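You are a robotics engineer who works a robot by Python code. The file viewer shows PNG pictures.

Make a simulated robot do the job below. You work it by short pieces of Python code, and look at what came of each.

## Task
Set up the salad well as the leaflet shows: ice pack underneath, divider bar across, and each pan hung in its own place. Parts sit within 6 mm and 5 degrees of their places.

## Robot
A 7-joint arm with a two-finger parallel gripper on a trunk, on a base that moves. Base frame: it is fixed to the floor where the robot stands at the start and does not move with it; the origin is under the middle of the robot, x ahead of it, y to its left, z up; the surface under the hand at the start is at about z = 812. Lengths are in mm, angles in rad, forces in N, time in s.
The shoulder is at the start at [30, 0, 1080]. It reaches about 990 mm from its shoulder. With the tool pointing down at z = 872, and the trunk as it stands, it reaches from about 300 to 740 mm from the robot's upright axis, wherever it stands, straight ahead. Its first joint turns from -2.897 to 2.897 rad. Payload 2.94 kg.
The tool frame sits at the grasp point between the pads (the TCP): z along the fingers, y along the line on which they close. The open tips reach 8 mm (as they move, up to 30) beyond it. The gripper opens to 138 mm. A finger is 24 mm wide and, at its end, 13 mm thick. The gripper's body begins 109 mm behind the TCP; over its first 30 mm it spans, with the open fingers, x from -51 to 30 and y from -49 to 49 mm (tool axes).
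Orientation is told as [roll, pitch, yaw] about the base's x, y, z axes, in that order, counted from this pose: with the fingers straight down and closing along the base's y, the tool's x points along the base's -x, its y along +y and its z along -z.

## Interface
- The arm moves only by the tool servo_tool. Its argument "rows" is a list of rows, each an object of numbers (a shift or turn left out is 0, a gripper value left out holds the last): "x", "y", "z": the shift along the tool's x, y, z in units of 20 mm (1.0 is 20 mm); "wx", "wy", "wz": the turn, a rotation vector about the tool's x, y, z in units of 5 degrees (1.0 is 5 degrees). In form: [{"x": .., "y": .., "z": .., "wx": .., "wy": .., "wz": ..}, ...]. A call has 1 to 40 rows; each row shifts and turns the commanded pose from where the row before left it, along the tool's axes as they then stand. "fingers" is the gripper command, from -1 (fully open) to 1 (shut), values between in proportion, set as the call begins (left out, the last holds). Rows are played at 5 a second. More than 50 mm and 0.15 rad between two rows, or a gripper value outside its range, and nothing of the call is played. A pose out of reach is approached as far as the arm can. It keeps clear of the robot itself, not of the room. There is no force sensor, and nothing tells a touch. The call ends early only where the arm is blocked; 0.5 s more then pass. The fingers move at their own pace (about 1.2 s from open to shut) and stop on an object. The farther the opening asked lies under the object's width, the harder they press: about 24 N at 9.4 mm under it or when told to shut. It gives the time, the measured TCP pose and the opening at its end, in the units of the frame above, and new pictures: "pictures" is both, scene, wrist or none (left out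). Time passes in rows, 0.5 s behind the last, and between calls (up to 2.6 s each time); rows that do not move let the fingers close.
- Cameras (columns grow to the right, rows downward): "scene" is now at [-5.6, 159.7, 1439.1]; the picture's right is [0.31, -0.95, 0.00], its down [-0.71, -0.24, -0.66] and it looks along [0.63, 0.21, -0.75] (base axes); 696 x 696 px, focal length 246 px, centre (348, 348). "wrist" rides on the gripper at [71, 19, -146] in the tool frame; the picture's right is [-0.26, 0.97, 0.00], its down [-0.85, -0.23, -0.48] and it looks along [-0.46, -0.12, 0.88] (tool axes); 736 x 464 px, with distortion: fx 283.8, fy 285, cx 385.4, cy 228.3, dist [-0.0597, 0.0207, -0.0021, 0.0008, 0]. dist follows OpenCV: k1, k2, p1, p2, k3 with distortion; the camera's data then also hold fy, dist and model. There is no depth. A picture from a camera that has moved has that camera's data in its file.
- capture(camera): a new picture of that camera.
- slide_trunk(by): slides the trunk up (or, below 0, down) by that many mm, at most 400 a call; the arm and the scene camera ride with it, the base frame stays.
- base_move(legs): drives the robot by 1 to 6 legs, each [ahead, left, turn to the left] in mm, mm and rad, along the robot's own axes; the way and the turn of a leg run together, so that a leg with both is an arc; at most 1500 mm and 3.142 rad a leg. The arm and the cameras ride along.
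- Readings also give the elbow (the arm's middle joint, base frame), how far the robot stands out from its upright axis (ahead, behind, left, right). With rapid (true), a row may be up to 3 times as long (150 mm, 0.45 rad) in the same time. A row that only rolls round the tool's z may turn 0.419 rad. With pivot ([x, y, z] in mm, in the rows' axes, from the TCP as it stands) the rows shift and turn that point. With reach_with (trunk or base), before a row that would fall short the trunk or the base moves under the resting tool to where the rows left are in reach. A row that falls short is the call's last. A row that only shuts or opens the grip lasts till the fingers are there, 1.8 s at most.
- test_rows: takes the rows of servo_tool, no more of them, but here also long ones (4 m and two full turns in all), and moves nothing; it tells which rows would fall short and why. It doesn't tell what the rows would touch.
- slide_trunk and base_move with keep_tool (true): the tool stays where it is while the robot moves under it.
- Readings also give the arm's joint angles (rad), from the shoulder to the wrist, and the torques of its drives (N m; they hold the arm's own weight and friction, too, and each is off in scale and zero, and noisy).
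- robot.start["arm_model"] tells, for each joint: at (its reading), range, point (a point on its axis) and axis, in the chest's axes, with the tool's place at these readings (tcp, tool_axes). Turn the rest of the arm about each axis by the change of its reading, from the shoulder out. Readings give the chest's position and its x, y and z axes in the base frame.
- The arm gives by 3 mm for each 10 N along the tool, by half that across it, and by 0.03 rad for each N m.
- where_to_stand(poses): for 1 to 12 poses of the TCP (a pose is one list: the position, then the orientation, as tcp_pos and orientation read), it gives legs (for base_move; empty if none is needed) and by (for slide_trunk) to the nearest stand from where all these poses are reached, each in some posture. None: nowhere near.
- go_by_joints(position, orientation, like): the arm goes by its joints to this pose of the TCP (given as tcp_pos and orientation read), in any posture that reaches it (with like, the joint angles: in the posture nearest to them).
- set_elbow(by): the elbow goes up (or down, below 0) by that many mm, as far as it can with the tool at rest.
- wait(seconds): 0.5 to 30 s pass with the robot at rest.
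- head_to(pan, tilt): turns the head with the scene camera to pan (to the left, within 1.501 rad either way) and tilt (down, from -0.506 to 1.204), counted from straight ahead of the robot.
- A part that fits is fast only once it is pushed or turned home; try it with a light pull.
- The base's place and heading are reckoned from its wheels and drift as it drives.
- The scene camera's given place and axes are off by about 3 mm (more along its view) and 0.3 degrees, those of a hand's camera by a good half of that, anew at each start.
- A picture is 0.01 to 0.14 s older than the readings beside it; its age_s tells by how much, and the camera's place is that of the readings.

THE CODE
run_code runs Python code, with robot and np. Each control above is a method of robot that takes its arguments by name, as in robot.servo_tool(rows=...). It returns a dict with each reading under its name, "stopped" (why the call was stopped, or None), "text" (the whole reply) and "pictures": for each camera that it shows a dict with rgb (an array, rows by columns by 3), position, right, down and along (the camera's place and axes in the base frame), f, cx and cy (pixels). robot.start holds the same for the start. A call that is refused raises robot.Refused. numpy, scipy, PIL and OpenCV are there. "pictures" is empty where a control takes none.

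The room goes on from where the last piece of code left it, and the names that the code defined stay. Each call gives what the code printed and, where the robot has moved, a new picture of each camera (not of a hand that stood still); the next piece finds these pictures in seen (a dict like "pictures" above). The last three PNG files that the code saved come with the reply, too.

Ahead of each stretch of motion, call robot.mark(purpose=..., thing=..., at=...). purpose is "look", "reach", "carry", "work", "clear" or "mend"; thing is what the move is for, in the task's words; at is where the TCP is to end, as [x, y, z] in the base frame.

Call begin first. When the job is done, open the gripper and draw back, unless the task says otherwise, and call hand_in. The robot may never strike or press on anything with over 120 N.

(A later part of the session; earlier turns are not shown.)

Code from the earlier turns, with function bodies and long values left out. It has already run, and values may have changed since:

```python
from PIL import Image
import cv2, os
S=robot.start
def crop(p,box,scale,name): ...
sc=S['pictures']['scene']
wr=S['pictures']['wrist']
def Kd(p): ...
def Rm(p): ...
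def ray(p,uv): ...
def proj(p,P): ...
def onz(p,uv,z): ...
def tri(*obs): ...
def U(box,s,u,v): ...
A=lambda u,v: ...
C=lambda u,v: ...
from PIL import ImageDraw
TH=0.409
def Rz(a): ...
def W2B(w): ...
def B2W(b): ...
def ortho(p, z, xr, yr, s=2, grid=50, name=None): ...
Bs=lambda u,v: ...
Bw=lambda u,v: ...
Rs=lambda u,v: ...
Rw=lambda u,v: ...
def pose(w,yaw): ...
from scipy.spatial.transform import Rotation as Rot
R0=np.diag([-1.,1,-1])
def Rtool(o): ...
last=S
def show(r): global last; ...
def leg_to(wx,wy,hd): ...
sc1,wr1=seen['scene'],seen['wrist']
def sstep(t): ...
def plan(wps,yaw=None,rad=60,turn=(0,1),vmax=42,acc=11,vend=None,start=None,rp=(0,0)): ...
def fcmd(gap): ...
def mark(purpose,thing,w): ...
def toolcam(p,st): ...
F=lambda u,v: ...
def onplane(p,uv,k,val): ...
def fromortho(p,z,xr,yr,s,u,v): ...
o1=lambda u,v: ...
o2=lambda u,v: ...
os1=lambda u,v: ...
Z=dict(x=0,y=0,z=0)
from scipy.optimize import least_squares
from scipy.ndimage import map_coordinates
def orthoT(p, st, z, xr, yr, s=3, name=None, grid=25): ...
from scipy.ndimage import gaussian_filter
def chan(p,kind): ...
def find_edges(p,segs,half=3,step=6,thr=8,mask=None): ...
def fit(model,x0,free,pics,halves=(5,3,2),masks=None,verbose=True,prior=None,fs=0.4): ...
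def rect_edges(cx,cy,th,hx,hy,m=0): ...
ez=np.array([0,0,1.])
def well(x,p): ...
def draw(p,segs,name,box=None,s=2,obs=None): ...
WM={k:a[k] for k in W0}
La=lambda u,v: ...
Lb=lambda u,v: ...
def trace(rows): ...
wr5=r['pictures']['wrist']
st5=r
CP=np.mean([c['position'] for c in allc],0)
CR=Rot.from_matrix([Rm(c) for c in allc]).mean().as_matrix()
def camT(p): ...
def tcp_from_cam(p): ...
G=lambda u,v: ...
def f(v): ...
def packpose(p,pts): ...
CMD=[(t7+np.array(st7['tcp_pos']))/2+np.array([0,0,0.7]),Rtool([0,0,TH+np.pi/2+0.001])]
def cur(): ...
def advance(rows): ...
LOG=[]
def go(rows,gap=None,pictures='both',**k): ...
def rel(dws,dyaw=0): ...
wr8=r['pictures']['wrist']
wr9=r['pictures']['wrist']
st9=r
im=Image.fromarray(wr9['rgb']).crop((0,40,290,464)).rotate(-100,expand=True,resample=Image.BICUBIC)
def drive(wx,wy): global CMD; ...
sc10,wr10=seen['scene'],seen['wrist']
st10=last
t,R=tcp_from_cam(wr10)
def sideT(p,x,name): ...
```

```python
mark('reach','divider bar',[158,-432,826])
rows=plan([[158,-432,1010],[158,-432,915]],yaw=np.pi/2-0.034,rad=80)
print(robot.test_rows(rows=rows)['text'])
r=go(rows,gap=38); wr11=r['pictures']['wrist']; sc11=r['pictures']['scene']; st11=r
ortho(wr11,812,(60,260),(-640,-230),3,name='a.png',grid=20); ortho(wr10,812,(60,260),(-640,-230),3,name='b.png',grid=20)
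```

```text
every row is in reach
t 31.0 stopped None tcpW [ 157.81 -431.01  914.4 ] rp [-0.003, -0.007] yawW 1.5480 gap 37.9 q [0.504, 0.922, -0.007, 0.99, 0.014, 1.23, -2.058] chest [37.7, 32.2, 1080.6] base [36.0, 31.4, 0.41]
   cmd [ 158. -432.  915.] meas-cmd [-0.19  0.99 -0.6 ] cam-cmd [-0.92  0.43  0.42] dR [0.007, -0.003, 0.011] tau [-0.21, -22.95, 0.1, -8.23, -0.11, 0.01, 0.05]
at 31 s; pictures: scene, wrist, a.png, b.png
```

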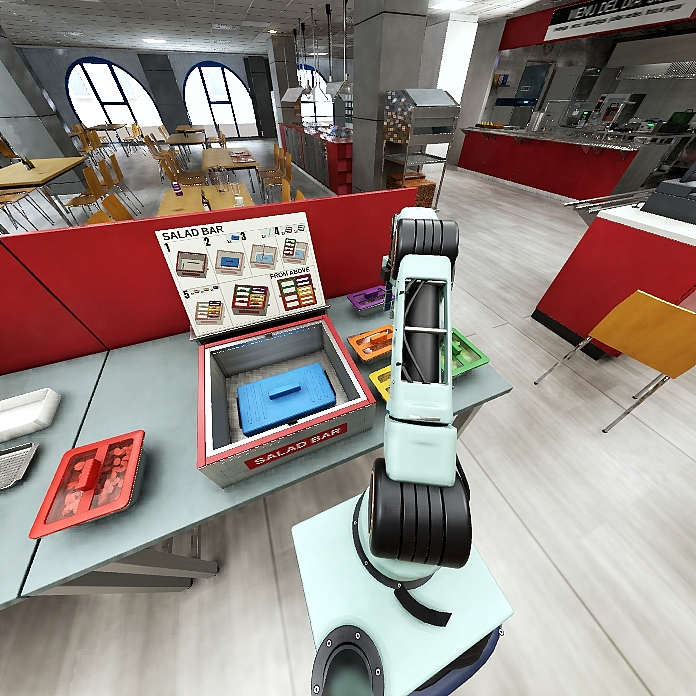

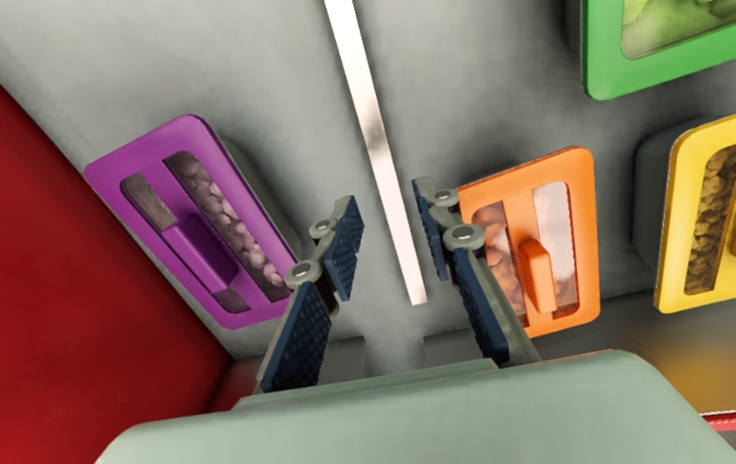

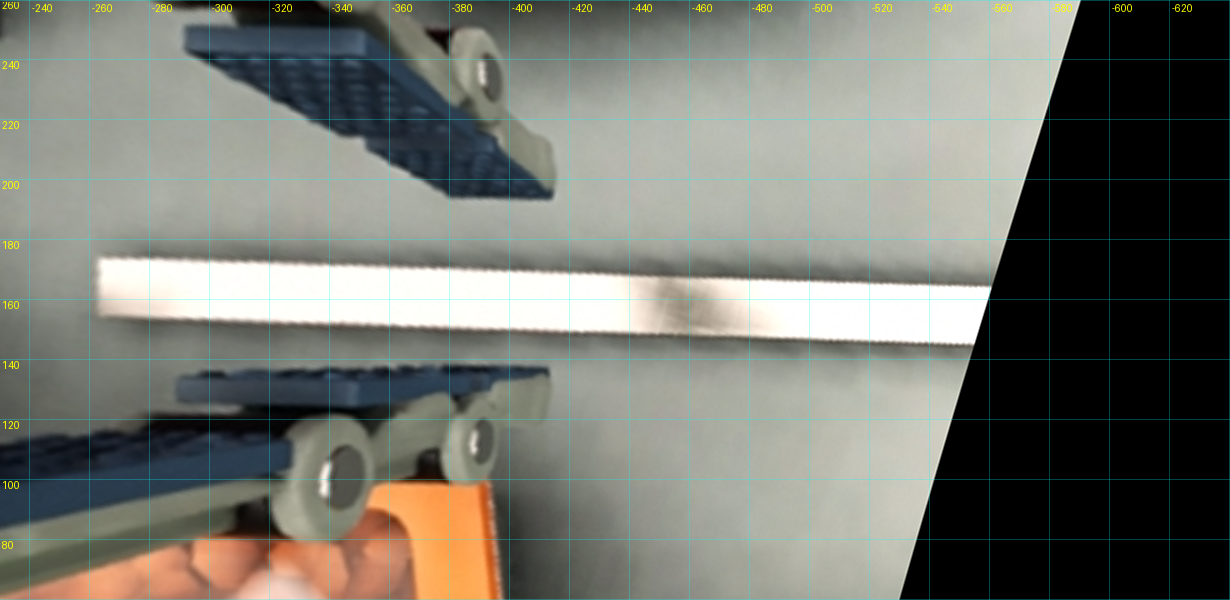

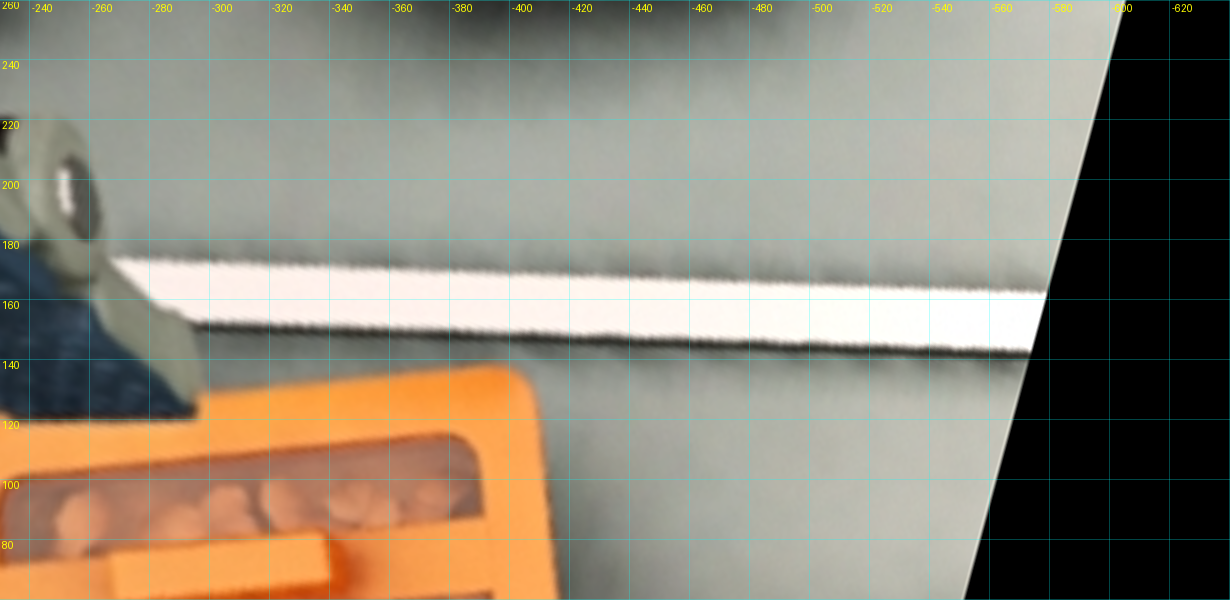

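```python
r=go(plan([[158,-432.5,827]],yaw=np.pi/2-0.038,vmax=26,acc=7,vend=(10,7)),pictures='wrist'); wr12=r['pictures']['wrist']; st12=r
tau=r['joint torques']
if tau[1]<-19:
    r=go([dict(Z),dict(Z)],gap=0); wr13=r['pictures']['wrist']; st13=r
    crop(wr13,(290,100,510,390),4,'b.png')
```

```text
t 32.8 stopped None tcpW [ 160.14 -431.91  828.8 ] rp [-0.005, -0.006] yawW 1.5390 gap 37.9 q [0.504, 1.033, 0.0, 1.028, 0.009, 1.08, -2.046] chest [37.1, 32.4, 1080.8] base [36.0, 31.4, 0.41]
   cmd [ 158.  -432.5  827. ] meas-cmd [2.14 0.59 1.8 ] cam-cmd [3.09 0.6  3.19] dR [0.006, -0.005, 0.006] tau [-0.29, -18.51, -0.15, -6.26, -0.16, -0.01, 0.08]
at 33 s; pictures: scene, wrist
```

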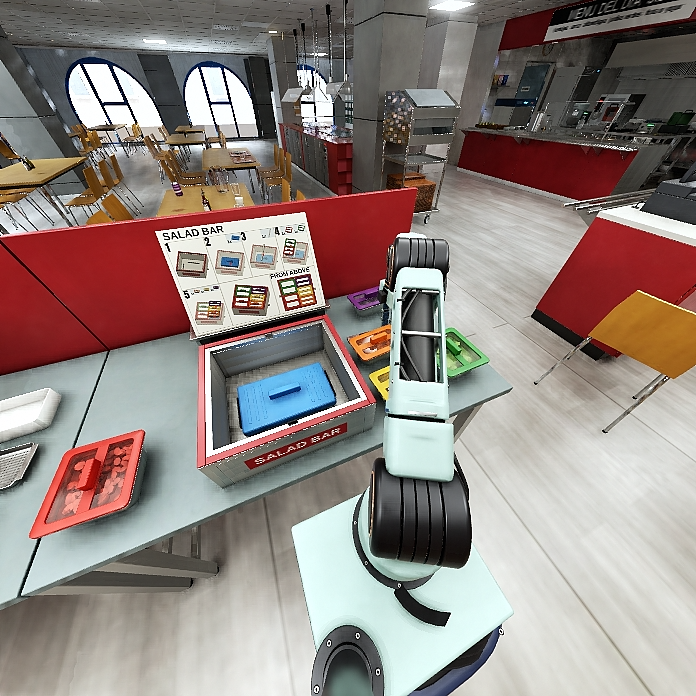

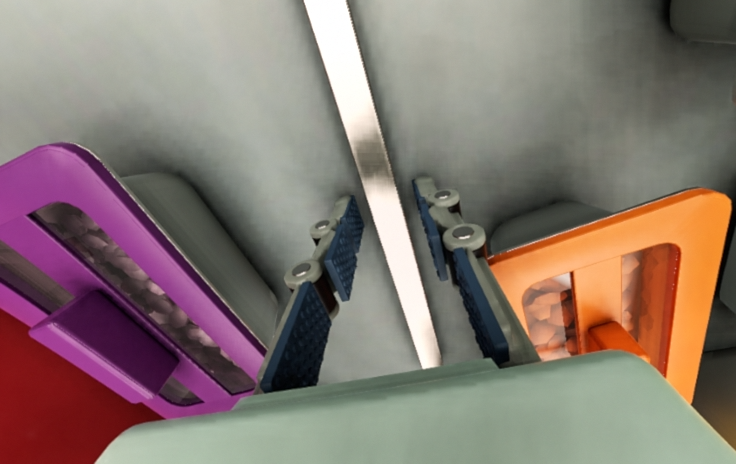

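```python
wr12=seen['wrist']
ortho(wr12,869,(0,200),(-480,-280),3,name='a.png',grid=20); ortho(wr11,869,(0,200),(-480,-280),3,name='b.png',grid=20)
def barmodel(x,p):
    Rr=Rz(TH+x['th']); c=W2B([x['cx'],x['cy'],x['z']]); u=Rr[:,0]; v=Rr[:,1]
    L,w=x['L']/2,x['w']/2
    return [(c-u*L+v*w,c+u*L+v*w,'lum',-v),(c-u*L-v*w,c+u*L-v*w,'lum',v),(c+u*L-v*w*.7,c+u*L+v*w*.7,'lum',-u),(c-u*L-v*w*.7,c-u*L+v*w*.7,'lum',u)]
B0=dict(cx=159,cy=-426.5,th=1.538,z=811,L=327,w=20)
for p in (wr10,wr11,wr12): fit(barmodel,B0,['cx','th','w'],[p]); 
fit(barmodel,B0,['cx','cy','th','w','z'],[wr10,wr11,wr12])
fit(barmodel,dict(B0,cx=166),['cx','cy','th','w','L'],[wr])
orthoT(wr12,st12,18,(-110,190),(-60,60),3,name='c.png')
```

```text
{'cx': 158.4, 'th': 1.5351, 'w': 19.5} n [101] med|r| 0.05
{'cx': 159.2, 'th': 1.5379, 'w': 19.4} n [100] med|r| 0.10
{'cx': 161.0, 'th': 1.5369, 'w': 19.4} n [93] med|r| 0.15
{'cx': 159.6, 'cy': -422.2, 'th': 1.537, 'w': 19.6, 'z': 807.9} n [102, 102, 14] med|r| 0.11
{'cx': 167.7, 'cy': -428.6, 'th': 1.5369, 'w': 20.0, 'L': 328.5} n [114] med|r| 0.08
at 33 s; pictures: a.png, b.png, c.png
```

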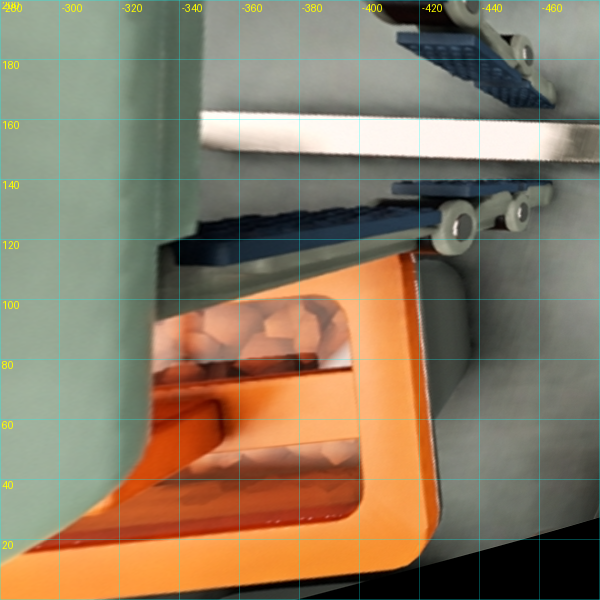

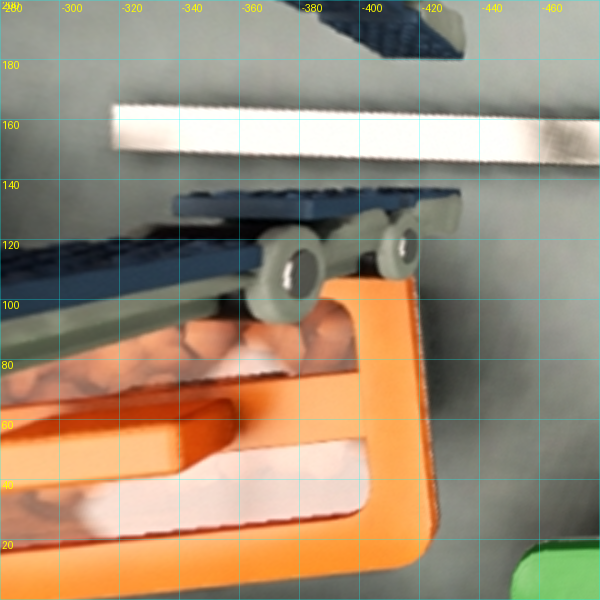

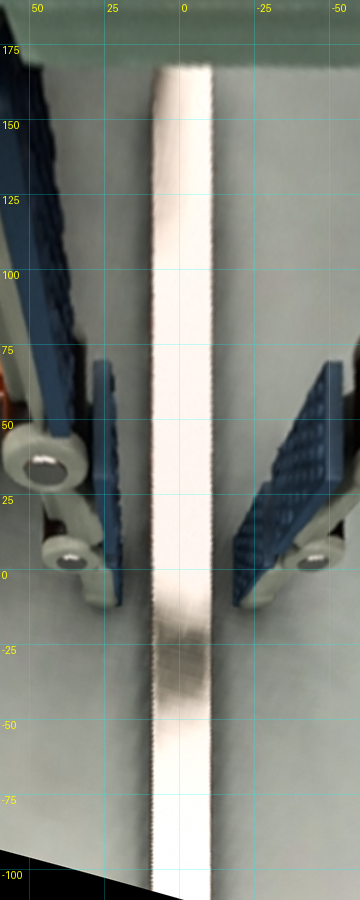

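```python
r=go(rel([[0.5,1,3.3],[1,4,0.2],[0.3,3,0]],dyaw=-0.002),pictures=None)
r=go([dict(Z),dict(Z)],gap=0); wr13=seen['wrist'] if False else r['pictures']['wrist']; st13=r
orthoT(wr13,st13,20,(-110,190),(-60,60),3,name='c.png')
```

```text
t 33.7 stopped None tcpW [ 161.77 -422.37  832.2 ] rp [-0.005, -0.006] yawW 1.5390 gap 37.9 q [0.492, 1.021, 0.0, 1.047, 0.007, 1.072, -2.033] chest [37.4, 32.7, 1080.6] base [36.0, 31.4, 0.41]
   cmd [ 159.81 -424.5   830.5 ] meas-cmd [1.96 2.13 1.7 ] cam-cmd  dR [0.006, -0.005, 0.008] tau [-0.22, -22.93, 0.4, -7.65, -0.03, 0.01, 0.1]
t 34.7 stopped None tcpW [ 161.98 -422.14  832.1 ] rp [-0.005, -0.006] yawW 1.5390 gap 20.0 q [0.492, 1.021, 0.0, 1.047, 0.007, 1.072, -2.033] chest [37.5, 32.7, 1080.7] base [36.0, 31.4, 0.41]
   cmd [ 159.81 -424.5   830.5 ] meas-cmd [2.17 2.36 1.6 ] cam-cmd [2.64 1.08 0.05] dR [0.006, -0.005, 0.008] tau [0.03, -23.06, 0.32, -7.99, -0.12, 0.16, 0.04]
at 35 s; pictures: scene, wrist, c.png
```

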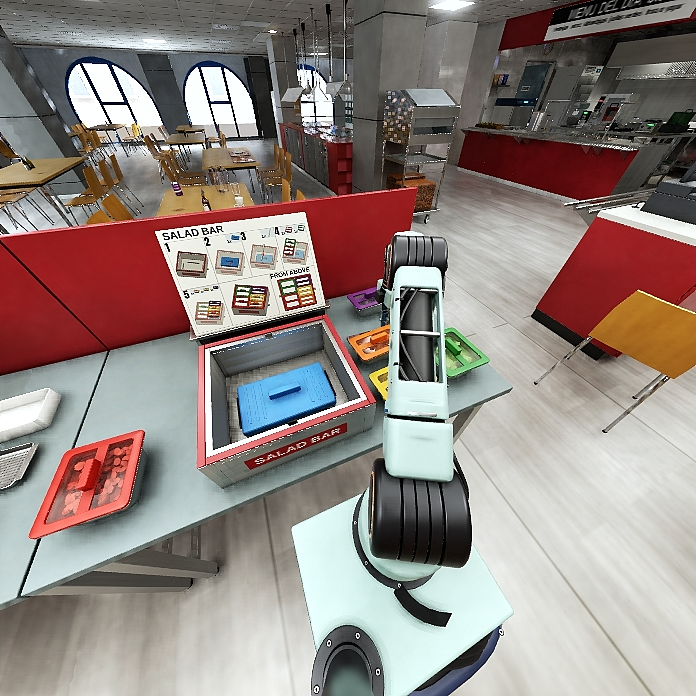

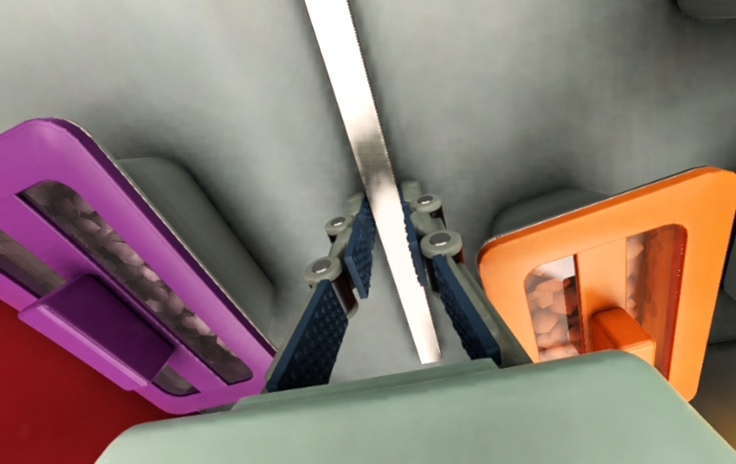

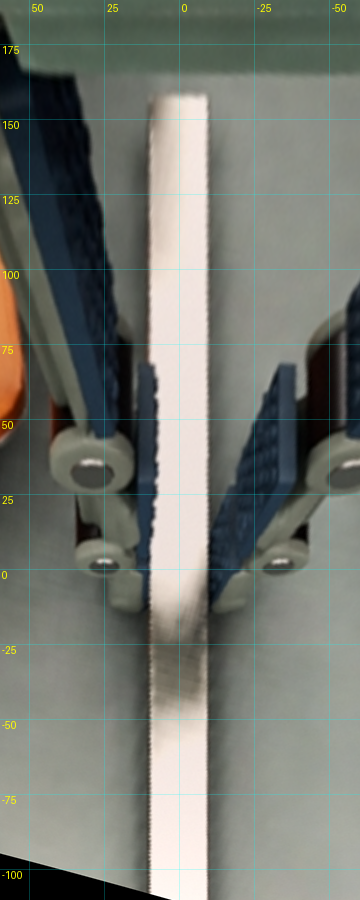

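```python
mark('carry','divider bar',[0,0,956])
rows=plan([[158,-424,945],[70,-340,1025],[5,-110,1025],[0,0,1020],[0,0,980]],yaw=0.0,rad=[45,70,100,35],turn=(0.3,0.85),vmax=38,acc=9)
print(len(rows),robot.test_rows(rows=rows)['text']); print(trace(rows))
r=go(rows); wr14=r['pictures']['wrist']; sc14=r['pictures']['scene']; st14=r
orthoT(wr14,st14,20,(-110,190),(-60,60),3,name='c.png'); ortho(wr14,936,(-200,200),(-210,210),2.5,name='b.png')
```

```text
25 every row is in reach
[[ 159.72 -424.48  835.8     1.53]
 [ 159.5  -424.42  849.72    1.53]
 [ 159.15 -424.32  872.28    1.53]
 [ 158.61 -424.14  903.46    1.53]
 [ 152.26 -418.39  937.6     1.53]
 [ 136.09 -403.08  964.43    1.53]
 [ 113.77 -381.78  985.21    1.53]
 [  92.15 -357.9  1003.72    1.49]
 [  74.27 -330.46 1016.33    1.38]
 [  62.62 -306.27 1022.31    1.25]
 [  54.63 -284.68 1024.67    1.12]
 [  48.65 -264.45 1025.      0.98]
 [  43.18 -245.11 1025.      0.85]
 [  37.81 -226.11 1025.      0.72]
 [  32.39 -206.93 1025.      0.59]
 [  26.89 -186.96 1024.97    0.45]
 [  21.28 -165.3  1024.87    0.32]
 [  15.35 -140.2  1024.65    0.19]
 [   8.86 -107.9  1024.15    0.07]
 [   3.68  -71.07 1023.14    0.  ]
 [   1.7   -37.42 1021.7    -0.  ]
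 [   0.61  -13.37 1015.49   -0.  ]
 [   0.08   -1.79  999.06   -0.  ]
 [   0.     -0.01  985.3    -0.  ]
 [   0.      0.    980.     -0.  ]]
t 40.0 stopped None tcpW [ -1.64   0.49 979.2 ] rp [0.006, -0.002] yawW 0.0070 gap 20.0 q [-0.271, 0.241, 0.01, 1.936, 0.003, 0.962, 0.272] chest [36.6, 32.9, 1080.8] base [36.0, 31.4, 0.41]
   cmd [  0.   0. 980.] meas-cmd [-1.64  0.49 -0.8 ] cam-cmd [-1.85 -0.69 -0.82] dR [0.006, -0.002, 0.007] tau [-0.02, -12.71, 0.27, -8.26, -0.03, 0.12, 0.02]
at 40 s; pictures: scene, wrist, c.png, b.png
```

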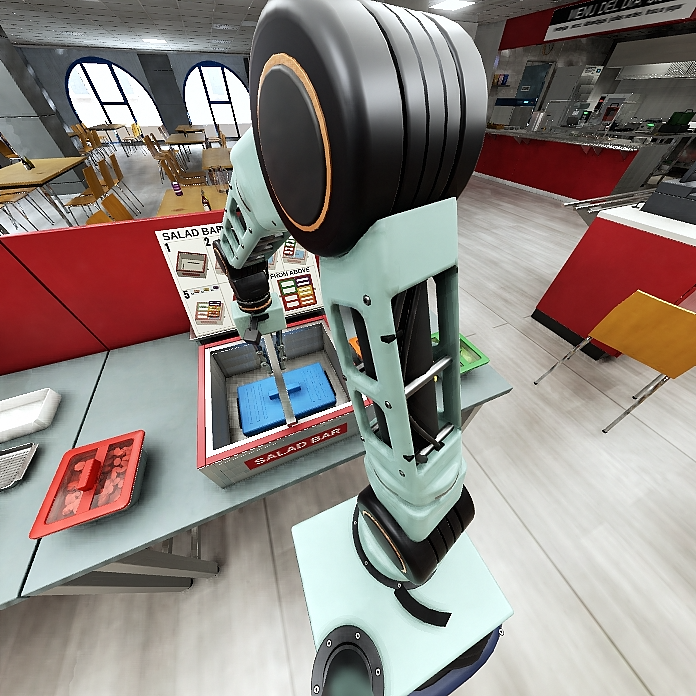

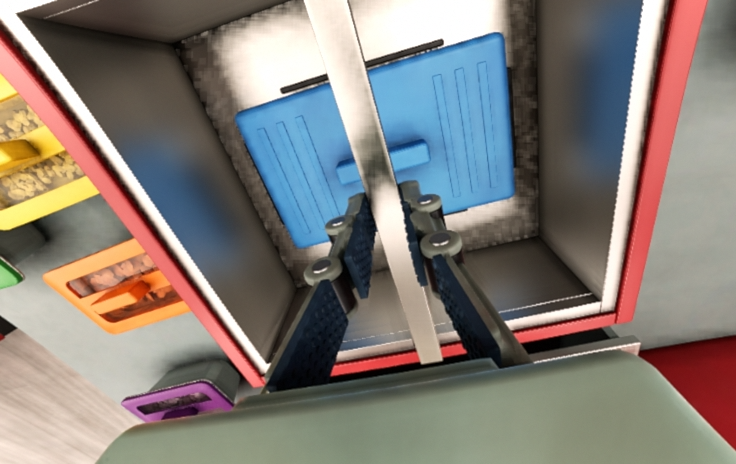

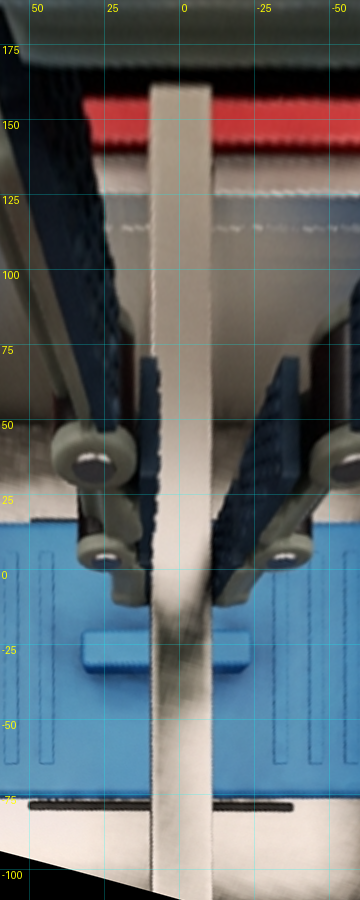

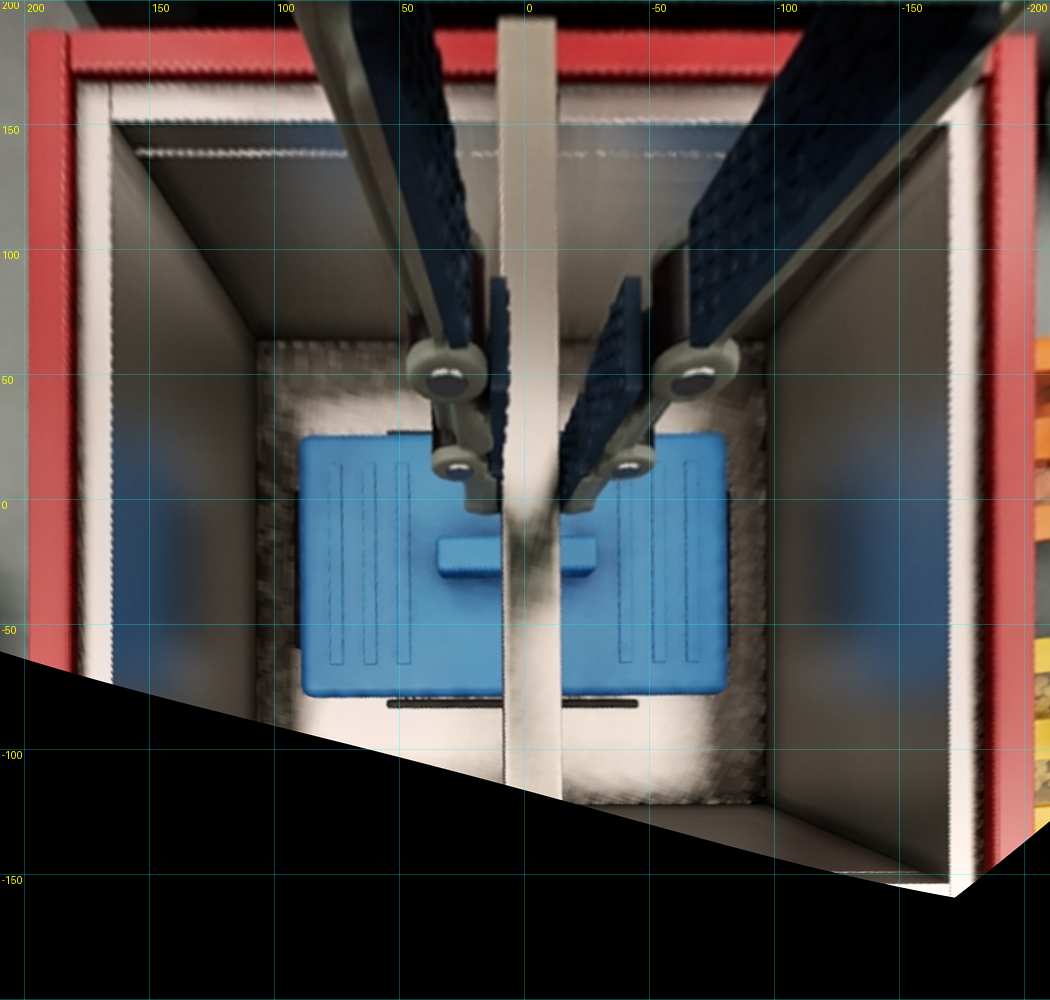

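```python
def tcp_avg(p,st):
    t,R=tcp_from_cam(p); t2,R2=np.array(st['tcp_pos']),Rtool(st['orientation'])
    return (t+t2)/2,Rot.from_matrix([R,R2]).mean().as_matrix()
def mkcam(p,t,R,dm,dn):
    Rn=Rot.from_rotvec(dn[3:]).as_matrix()@R; tn=t+dn[:3]
    Rc=CR@Rot.from_rotvec(dm[3:]).as_matrix().T
    q=dict(p); q['position']=tn+Rn@(CP+dm[:3]); q['right'],q['down'],q['along']=Rc@Rn.T
    return q
def well(x,p):
    sg=[]; cam=p['position']
    for a,b,n in rect_edges(x['cx'],x['cy'],x['th'],x['ax'],x['ay'],4):
        z=x['zl'] if (cam-a)@n>0 else x['zl']+x['h']; sg.append((a+z*ez,b+z*ez,'red',-n))
    for a,b,n in rect_edges(x['cx'],x['cy'],x['th'],x['ix'],x['iy'],6):
        sg.append((a+x['zl']*ez,b+x['zl']*ez,'lum',n))
    if x.get('floor',1):
      for a,b,n in rect_edges(x['cx'],x['cy'],x['th'],x['bx'],x['by'],6):
        z=x['zl'] if (cam-a)@(-n)>0 else x['zl']+x['h']; sg.append((a+z*ez,b+z*ez,'G',-n))
    return sg
for p in (wr,wr1,wr5,wr9,wr10,wr14):
    for k in('red','lum','G'): chan(p,k)
st1={'tcp_pos':list(W2B([-83.2,440.1,1197.1])),'orientation':[0.001,-0.001,TH-0.009]}
views=[(wr,S,0),(wr1,st1,1),(wr5,st5,1),(wr9,st9,1),(wr10,st10,2),(wr14,st14,2)]
dims=['ax','ay','bx','by','ix','iy','zl','h']
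def BA(views,v0=None,halves=(5,3,2,2)):
    ns=max(v[2] for v in views)+1; T=[tcp_avg(p,s) for p,s,_ in views]
    v=np.r_[[dict(WM,h=4.5)[k] for k in dims],np.zeros(6),np.array([[3,1,0],[-1,-3,0],[-2,0,0],[-2,0,0]][:ns],float).ravel(),np.zeros(6*len(views))]
    def un(v):
        d=dict(zip(dims,v[:8])); dm=v[8:14]; ps=v[14:14+3*ns].reshape(-1,3); dn=v[14+3*ns:].reshape(-1,6); return d,dm,ps,dn
    for h in halves:
        d,dm,ps,dn=un(v); obs=[]
        for i,(p,s,k) in enumerate(views):
            q=mkcam(p,*T[i],dm,dn[i]); ob=find_edges(q,well(dict(d,cx=ps[k][0],cy=ps[k][1],th=ps[k][2]),q),half=h,thr=12)
            obs.append((np.array([o[0] for o in ob]),np.array([o[1] for o in ob]),np.array([o[2] for o in ob]),np.array([o[3] for o in ob])))
        def res(v,raw=False):
            d,dm,ps,dn=un(v); rr=[]
            for i,(p,s,k) in enumerate(views):
                q=mkcam(p,*T[i],dm,dn[i]); sg=well(dict(d,cx=ps[k][0],cy=ps[k][1],th=ps[k][2]),q)
                A_=np.array([g[0] for g in sg]);B_=np.array([g[1] for g in sg]); ii,tt,uv,nr=obs[i]
                e=((proj(q,A_[ii]+tt[:,None]*(B_[ii]-A_[ii]))-uv)*nr).sum(1)
                rr.append(e if raw else np.sign(e)*np.sqrt(np.log1p((e/0.35)**2))*0.5)
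            if raw: return rr
            return np.concatenate(rr+[dm/np.r_[[1.7]*3,[0.003]*3],(dn/np.r_[[0.5]*3,[0.0012]*3]).ravel()])
        sc_=np.r_[np.ones(8),[1,1,1,.003,.003,.003],[1,1,.003]*ns,[1,1,1,.003,.003,.003]*len(views)]
        v=least_squares(res,v,x_scale=sc_,max_nfev=25).x
    d,dm,ps,dn=un(v)
    print({k:round(x,2) for k,x in d.items()}); print('mount',dm[:3],np.round(dm[3:],4).tolist()); print([(round(a,1),round(b,1),round(c,4)) for a,b,c in ps.tolist()])
    for i,e in enumerate(res(v,True)): print(i,len(e),'%.2f'%np.median(abs(e)),dn[i][:3],np.round(dn[i][3:],4).tolist(),[round(float(np.median(e[obs[i][0]==j])),2) if (obs[i][0]==j).sum()>5 else None for j in range(12)])
    return d,dm,ps,dn,T
import time; t0=time.time(); D,DM,PS,DN,TT=BA(views); print(time.time()-t0)
```

```text
{'ax': np.float64(179.57), 'ay': np.float64(194.17), 'bx': np.float64(165.06), 'by': np.float64(179.37), 'ix': np.float64(151.49), 'iy': np.float64(166.4), 'zl': np.float64(937.64), 'h': np.float64(5.34)}
mount [ 1.05 -0.39 -0.03] [0.0031, 0.0021, -0.0002]
[(-0.4, 0.1, 0.0018), (-0.6, -4.9, -0.0026), (-3.0, -2.9, -0.0008)]
0 500 0.12 [-0.    0.   -0.23] [-0.0006, -0.0008, 0.0] [0.02, -0.02, 0.09, 0.29, 0.37, -0.16, -0.08, -0.02, -0.15, -0.48, -0.06, -0.09]
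1 432 0.24 [0.03 0.13 0.04] [-0.0012, -0.0004, 0.0003] [0.29, 0.2, -0.45, 0.25, 0.3, 0.01, -0.39, 0.58, 0.01, -0.67, 0.13, 0.01]
2 276 0.24 [ 0.13  0.29 -0.09] [-0.0012, 0.001, 0.0005] [0.15, -0.29, None, None, 0.14, -0.35, 0.05, None, 0.22, 0.51, 1.06, None]
3 500 0.16 [-0.16 -0.42  0.28] [0.0003, 0.0003, -0.0004] [0.03, -0.28, -0.06, -0.03, -0.02, 0.04, 0.37, -0.06, -0.04, 0.11, 0.2, -1.15]
4 304 0.17 [ 0.1   0.13 -0.21] [-0.0, -0.0005, 0.0002] [0.22, -0.14, None, -0.71, 0.04, -0.06, None, -0.4, -0.08, 0.15, None, 0.03]
5 308 0.18 [-0.1  -0.13  0.22] [0.0001, 0.0004, -0.0006] [0.1, None, -0.11, 0.08, 0.62, None, -0.05, 0.08, 0.19, None, 0.17, -1.44]
73.96869492530823
at 40 s; pictures: none, as the robot has not moved
```

```python
D={k:float(v) for k,v in D.items()}
def cal(p,st): return mkcam(p,*tcp_avg(p,st),DM,np.zeros(6))
q5=mkcam(wr5,*TT[2],DM,DN[2]); q9=mkcam(wr9,*TT[3],DM,DN[3]); q14=mkcam(wr14,*TT[5],DM,DN[5]); q8=cal(wr8,LOG[0][0])
def cat(ims,name,cols=None):
    cols=cols or len(ims); w=max(i.width for i in ims); h=max(i.height for i in ims); rows_=-(-len(ims)//cols)
    I=Image.new('RGB',(w*cols,h*rows_))
    for k,i in enumerate(ims): I.paste(i,((k%cols)*w,(k//cols)*h))
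    I.save(name)
zl=D['zl']
cat([ortho(q,zl,xr,(-30,20),9,grid=10) for xr in ((135,180),(-180,-135)) for q in (q5,q9,q8)],'a.png',3)
crop(sc14,(260,380,330,450),12,'b.png'); crop(wr14,(370,300,490,390),9,'c.png')
```

```text
at 40 s; pictures: a.png, b.png, c.png
```

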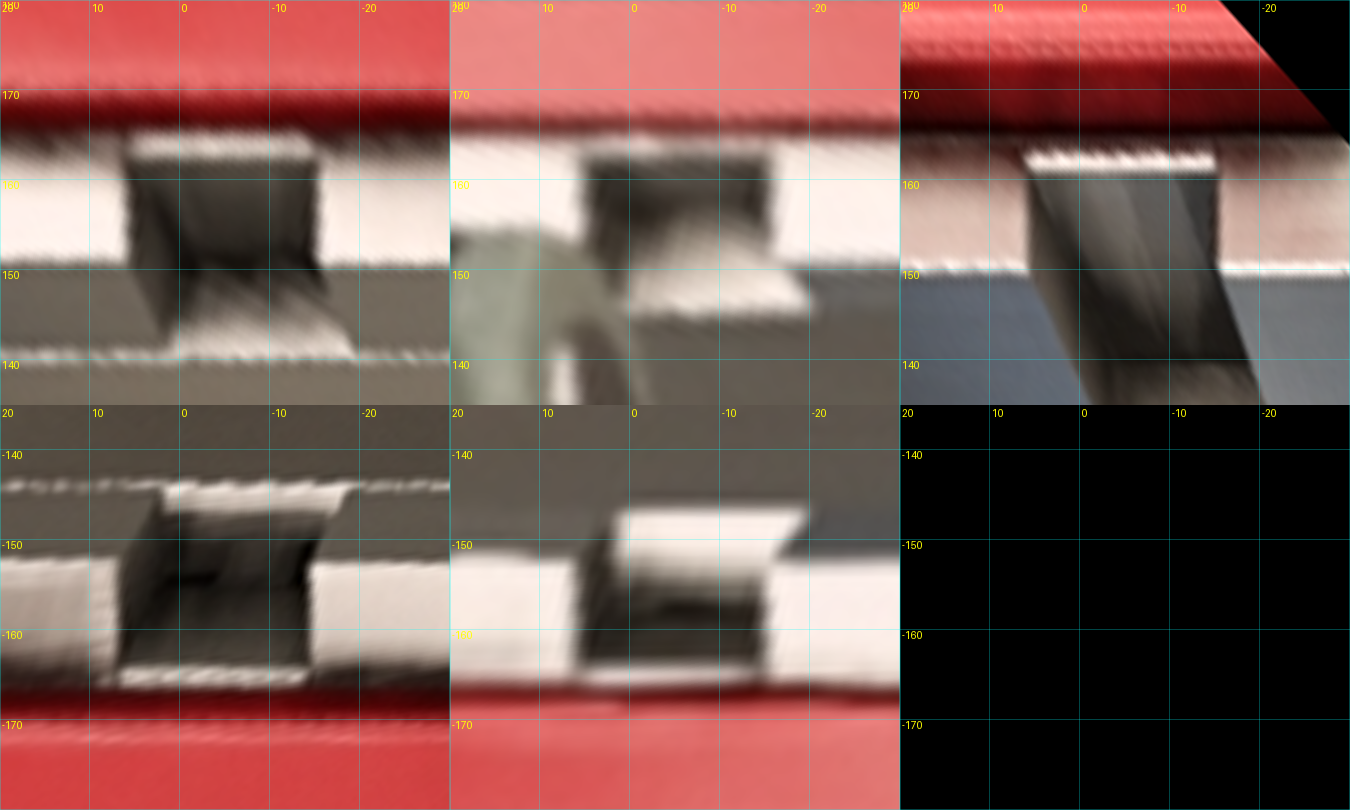

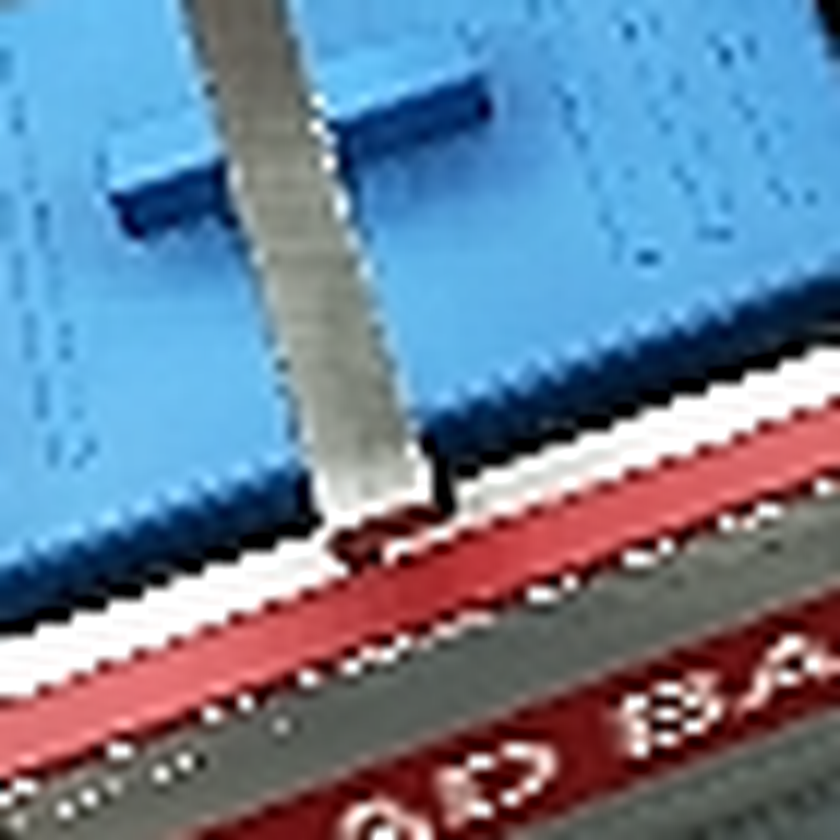

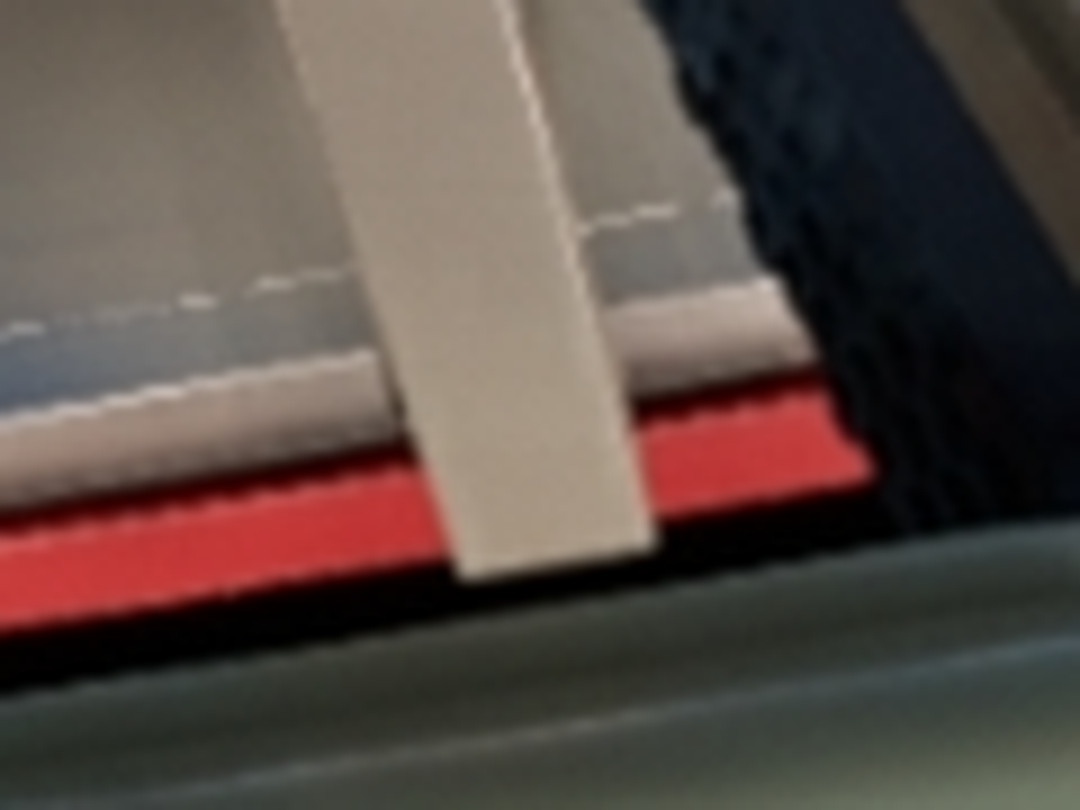

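```python
def any_edge(p,P,dirv,half=3):
    """subpixel colour edge across the 3D line (points P, direction dirv); returns uv"""
    if '_rgb' not in p: p['_rgb']=gaussian_filter(p['rgb'].astype(float),(0.5,0.5,0))
    out=[]; ss=np.arange(-half-1,half+1.01,0.25)
    for X in P:
        uv=proj(p,X); tg=proj(p,X+dirv)-uv; tg/=np.linalg.norm(tg); nr=np.array([-tg[1],tg[0]])
        pr=np.zeros((len(ss),3))
        for o in(-1,0,1):
            xy=uv+ss[:,None]*nr+o*tg
            for c in range(3): pr[:,c]+=map_coordinates(p['_rgb'][...,c],[xy[:,1],xy[:,0]],order=1,mode='nearest')/3
        g=np.linalg.norm(pr[4:]-pr[:-4],axis=1); k=np.argmax(g); lo,hi=max(0,k-5),min(len(g),k+6); w=np.maximum(g[lo:hi]-.5*g[k],0)
        out.append(uv+nr*(w*ss[2:-2][lo:hi]).sum()/w.sum())
    return np.array(out)
ex=Rz(TH)[:,0]; ey=Rz(TH)[:,1]
def edge_xy(p,pts,z,along,half=3):
    P=W2B(np.c_[pts,np.full(len(pts),z)]); uv=any_edge(p,P,along,half); return B2W(np.array([onz(p,u,z) for u in uv]))[:,:2]
def fitcam(p,st,dims_,pose,halves=(4,2,2)):
    """pose of this picture relative to the well (well pose held fixed); tilt and height get priors"""
    for k in('red','lum','G'): chan(p,k)
    T=tcp_avg(p,st); v=np.zeros(6); x=dict(dims_,cx=pose[0],cy=pose[1],th=pose[2])
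    for h in halves:
        q=mkcam(p,*T,DM,v); sg=well(x,q); ob=find_edges(q,sg[:8],half=h,thr=12)
        P=np.array([sg[i][0]+t*(sg[i][1]-sg[i][0]) for i,t,_,_ in ob]); uv=np.array([o[2] for o in ob]); nr=np.array([o[3] for o in ob])
        def res(v):
            e=((proj(mkcam(p,*T,DM,v),P)-uv)*nr).sum(1)
            return np.r_[np.sign(e)*np.sqrt(np.log1p((e/0.35)**2))*0.5,v/np.array([4,4,0.8,.0015,.0015,.005])]
        v=least_squares(res,v,x_scale=[1,1,1,.003,.003,.003]).x
    q=mkcam(p,*T,DM,v); e=((proj(q,P)-uv)*nr).sum(1)
    print('fitcam n',len(e),'med %.2f'%np.median(abs(e)),'shift',v[:3]@Rz(TH),np.round(v[3:]@Rz(TH),4).tolist(),'tcp in well',B2W(T[0]+v[:3])-[pose[0],pose[1],0])
    q['tcp']=T[0]+v[:3]; q['Rt']=Rot.from_rotvec(v[3:]).as_matrix()@T[1]
    return q
P2=PS[2].copy(); print(P2)
q14=fitcam(wr14,st14,D,P2)
def barmeas(q,zb,y0=0,x0=0):
    xs=np.r_[np.arange(-95,-50,6),np.arange(70,155,6)]
    Lf=edge_xy(q,np.c_[xs,np.full(len(xs),y0+10)],zb,ex); Rt=edge_xy(q,np.c_[xs,np.full(len(xs),y0-10)],zb,ex)
    En=edge_xy(q,np.c_[np.full(5,160.+x0),y0+np.linspace(-5,5,5)],zb,ey,4)
    print('L',Lf[:,1]);print('R',Rt[:,1]); mid=(Lf[:,1]+Rt[:,1])/2
    s=least_squares(lambda v:v[0]+v[1]*xs-mid,[0,0],loss='cauchy',f_scale=.15).x
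    print('z',zb,'centre y %.2f angle %.4f width %.2f far end %.2f'%(s[0],s[1],np.median(Lf[:,1]-Rt[:,1]),np.median(En[:,0])))
barmeas(q14,B2W(q14['tcp'])[2]-19.3)
barmeas(q14,B2W(q14['tcp'])[2]-21.3)
ws=fit(well,dict(D,cx=0,cy=-3,th=0),['cx','cy','th','zl'],[sc10]); ws14=fit(well,ws,['cx','cy','th'],[sc14])
cat([ortho(sc14,960+ws['zl']-zl,(-200,-100),(-50,50),6,grid=10),ortho(sc14,950+ws['zl']-zl,(-200,-100),(-50,50),6,grid=10),ortho(sc10,ws['zl'],(-200,-100),(-50,50),6,grid=10)],'a.png')
```

```text
[-3.04 -2.92 -0.  ]
fitcam n 232 med 0.17 shift [-0.03 -0.11  0.25] [0.0005, 0.0003, -0.0008] tcp in well [  1.26   2.71 979.44]
L [ 8.77  8.87  9.06  9.02  9.08  9.03  9.18  9.19 10.45 10.49 10.56 10.33 10.59 10.72 10.8  10.8  10.81 10.52 11.29 11.42 11.34 11.19 11.12]
R [-10.51 -10.28 -10.77 -10.75 -10.61 -10.5  -10.45 -10.47  -9.64  -9.6   -9.47  -9.49  -9.01  -9.09  -9.18  -9.35  -9.26  -8.83  -9.07  -9.31  -9.19  -9.12  -9.17]
z 960.139223608386 centre y -0.15 angle 0.0083 width 19.83 far end 157.54
L [ 8.69  8.76  8.98  8.91  8.97  8.93  9.08  9.08 10.35 10.39 10.5  10.27 10.43 10.64 10.63 11.13 10.67 10.69 10.65 11.29 11.2  11.17 11.08]
R [-10.85 -10.64 -11.13 -11.09 -10.95 -10.85 -10.8  -10.82  -9.94  -9.92  -9.86  -9.84  -9.23  -9.45  -9.44  -9.61  -9.68  -9.13  -9.27  -9.68  -9.54  -9.46  -9.43]
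z 958.139223608386 centre y -0.37 angle 0.0084 width 20.09 far end 160.33
{'cx': -3.2, 'cy': -3.4, 'th': -0.0029, 'zl': 936.4} n [661] med|r| 0.15
{'cx': -3.2, 'cy': -3.2, 'th': -0.0027} n [531] med|r| 0.19
at 40 s; pictures: a.png
```

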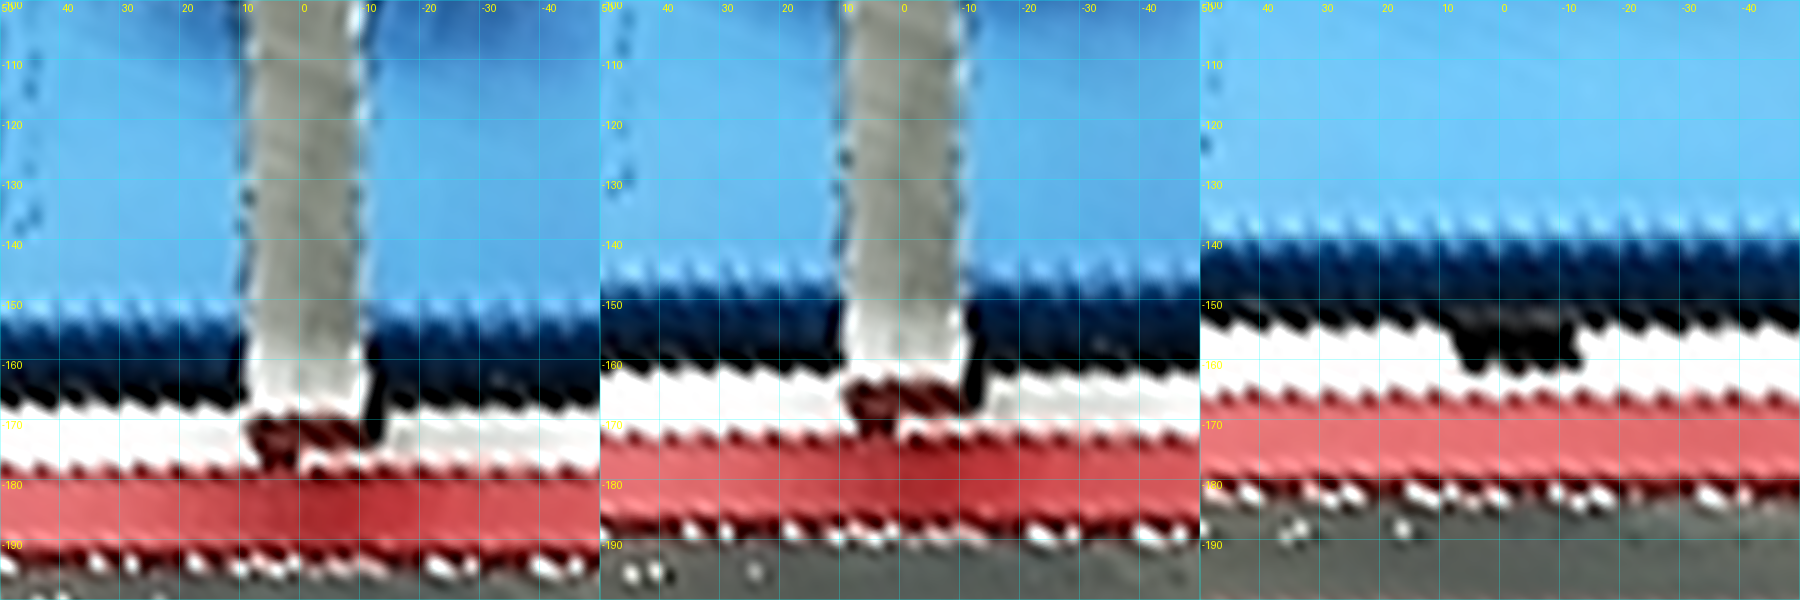

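```python
q0=mkcam(wr,*TT[0],DM,DN[0]); q10=mkcam(wr10,*TT[4],DM,DN[4]); q11=cal(wr11,st11); q13=cal(wr13,st13); q12=cal(wr12,LOG[-4][0])
for z in (809,812,815):
    e11=edge_xy(q11,np.c_[164+np.linspace(-5,5,5),np.full(5,-263.)],z,ex,4)[:,1].mean()
    e13=edge_xy(q13,np.c_[167+np.linspace(-5,5,5),np.full(5,-263.)],z,ex,4)[:,1].mean()
    l=edge_xy(q0,np.c_[170+np.linspace(-5,5,5),np.full(5,-265.)],z,ex,3)[:,1].mean(); rr=edge_xy(q0,np.c_[160+np.linspace(-5,5,5),np.full(5,-591.)],z,ex,3)[:,1].mean()
    ys=np.linspace(-520,-470,8); o=[]
    for q in (q10,q11,q13):
        xc=159.5+(ys+427)*0.033
        a_=edge_xy(q,np.c_[xc+10,ys],z,ey)[:,0]; b_=edge_xy(q,np.c_[xc-10,ys],z,ey)[:,0]; o+=[np.median((a_+b_)/2-xc),np.median(a_-b_)]
    print(z,'end in wr11 %.1f wr13 %.1f'%(e11,e13),'start: %.1f %.1f L=%.1f'%(l,rr,l-rr),np.array(o))
print('tcp13',B2W(tcp_avg(wr13,st13)[0]))
for z in (810,813,816):
    xs=np.linspace(-60,100,8)
    print(z,np.median(edge_xy(q14,np.c_[xs,np.full(8,163.)],z,ex,4)[:,1])-np.median(edge_xy(q14,np.c_[xs-60,np.full(8,-169.)],z,ex,4)[:,1]))
# in-hand slip since pick
for p in (wr13,wr14):
    q=camT(p); P=np.array([[-158,y,19.3] for y in np.linspace(-5,5,5)]); uv=any_edge(q,P,np.array([0,1.,0]),4); print(np.array([onplane(q,u,2,19.3) for u in uv]).mean(0))
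```

```text
809 end in wr11 -262.0 wr13 -258.6 start: -266.5 -596.4 L=329.9 [ 2.53 19.63  1.25 19.37  1.28 21.33]
812 end in wr11 -264.9 wr13 -262.8 start: -265.1 -593.1 L=328.0 [ 1.48 19.51  0.99 19.14  1.19 21.37]
815 end in wr11 -267.7 wr13 -265.5 start: -263.7 -589.8 L=326.1 [ 0.44 19.4   0.72 18.9   1.03 21.3 ]
tcp13 [ 162.21 -422.78  831.33]
810 338.29731480707585
813 335.2740838425515
816 332.7180928573182
[-160.57   -0.18   19.3 ]
[-161.13   -0.22   19.3 ]
at 40 s; pictures: none, as the robot has not moved
```

```python
r=go(rel([[2.5,-1.7,-3],[2,-1.3,-5],[0,0,-3.5]],dyaw=-0.0085)); wr15,sc15,st15=r['pictures']['wrist'],r['pictures']['scene'],r
q15=fitcam(wr15,st15,D,P2); zb=B2W(q15['tcp'])[2]-17
barmeas(q15,zb,y0=-3,x0=0)
ws15=fit(well,ws,['cx','cy','th'],[sc15])
cat([ortho(sc15,zb+ws['zl']-zl,(-200,-100),(-50,50),6,grid=10),ortho(q15,zb,(100,200),(-50,50),6,grid=10)],'a.png')
```

```text
t 41.0 stopped None tcpW [  2.81  -3.07 970.2 ] rp [0.004, -0.004] yawW 0.0010 gap 20.0 q [-0.264, 0.264, 0.005, 1.937, 0.003, 0.937, 0.271] chest [36.6, 32.9, 1080.8] base [36.0, 31.4, 0.41]
   cmd [  4.5   -3.01 968.5 ] meas-cmd [-1.69 -0.07  1.7 ] cam-cmd [-2.7   1.25  1.58] dR [0.004, -0.004, 0.01] tau [-0.29, -13.85, 0.19, -7.74, -0.04, 0.06, 0.09]
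fitcam n 231 med 0.16 shift [ 0.5  -0.77 -0.59] [0.0012, 0.002, -0.0007] tcp in well [  5.85  -0.26 969.55]
L [6.78 6.72 6.7  6.89 6.76 6.8  6.73 6.79 6.83 7.01 7.17 7.02 6.9  6.98 6.84 7.04 7.12 7.16 6.85 6.96 7.27 7.35 7.03]
R [-12.39 -12.26 -12.18 -12.7  -12.57 -12.61 -12.59 -12.53 -12.78 -12.84 -12.94 -12.82 -12.46 -12.49 -12.67 -12.83 -12.95 -12.89 -12.99 -12.62 -12.96 -13.01 -12.88]
z 952.551004264197 centre y -2.87 angle -0.0001 width 19.59 far end 162.88
{'cx': -3.3, 'cy': -3.3, 'th': -0.0031} n [513] med|r| 0.18
at 41 s; pictures: scene, wrist, a.png
```

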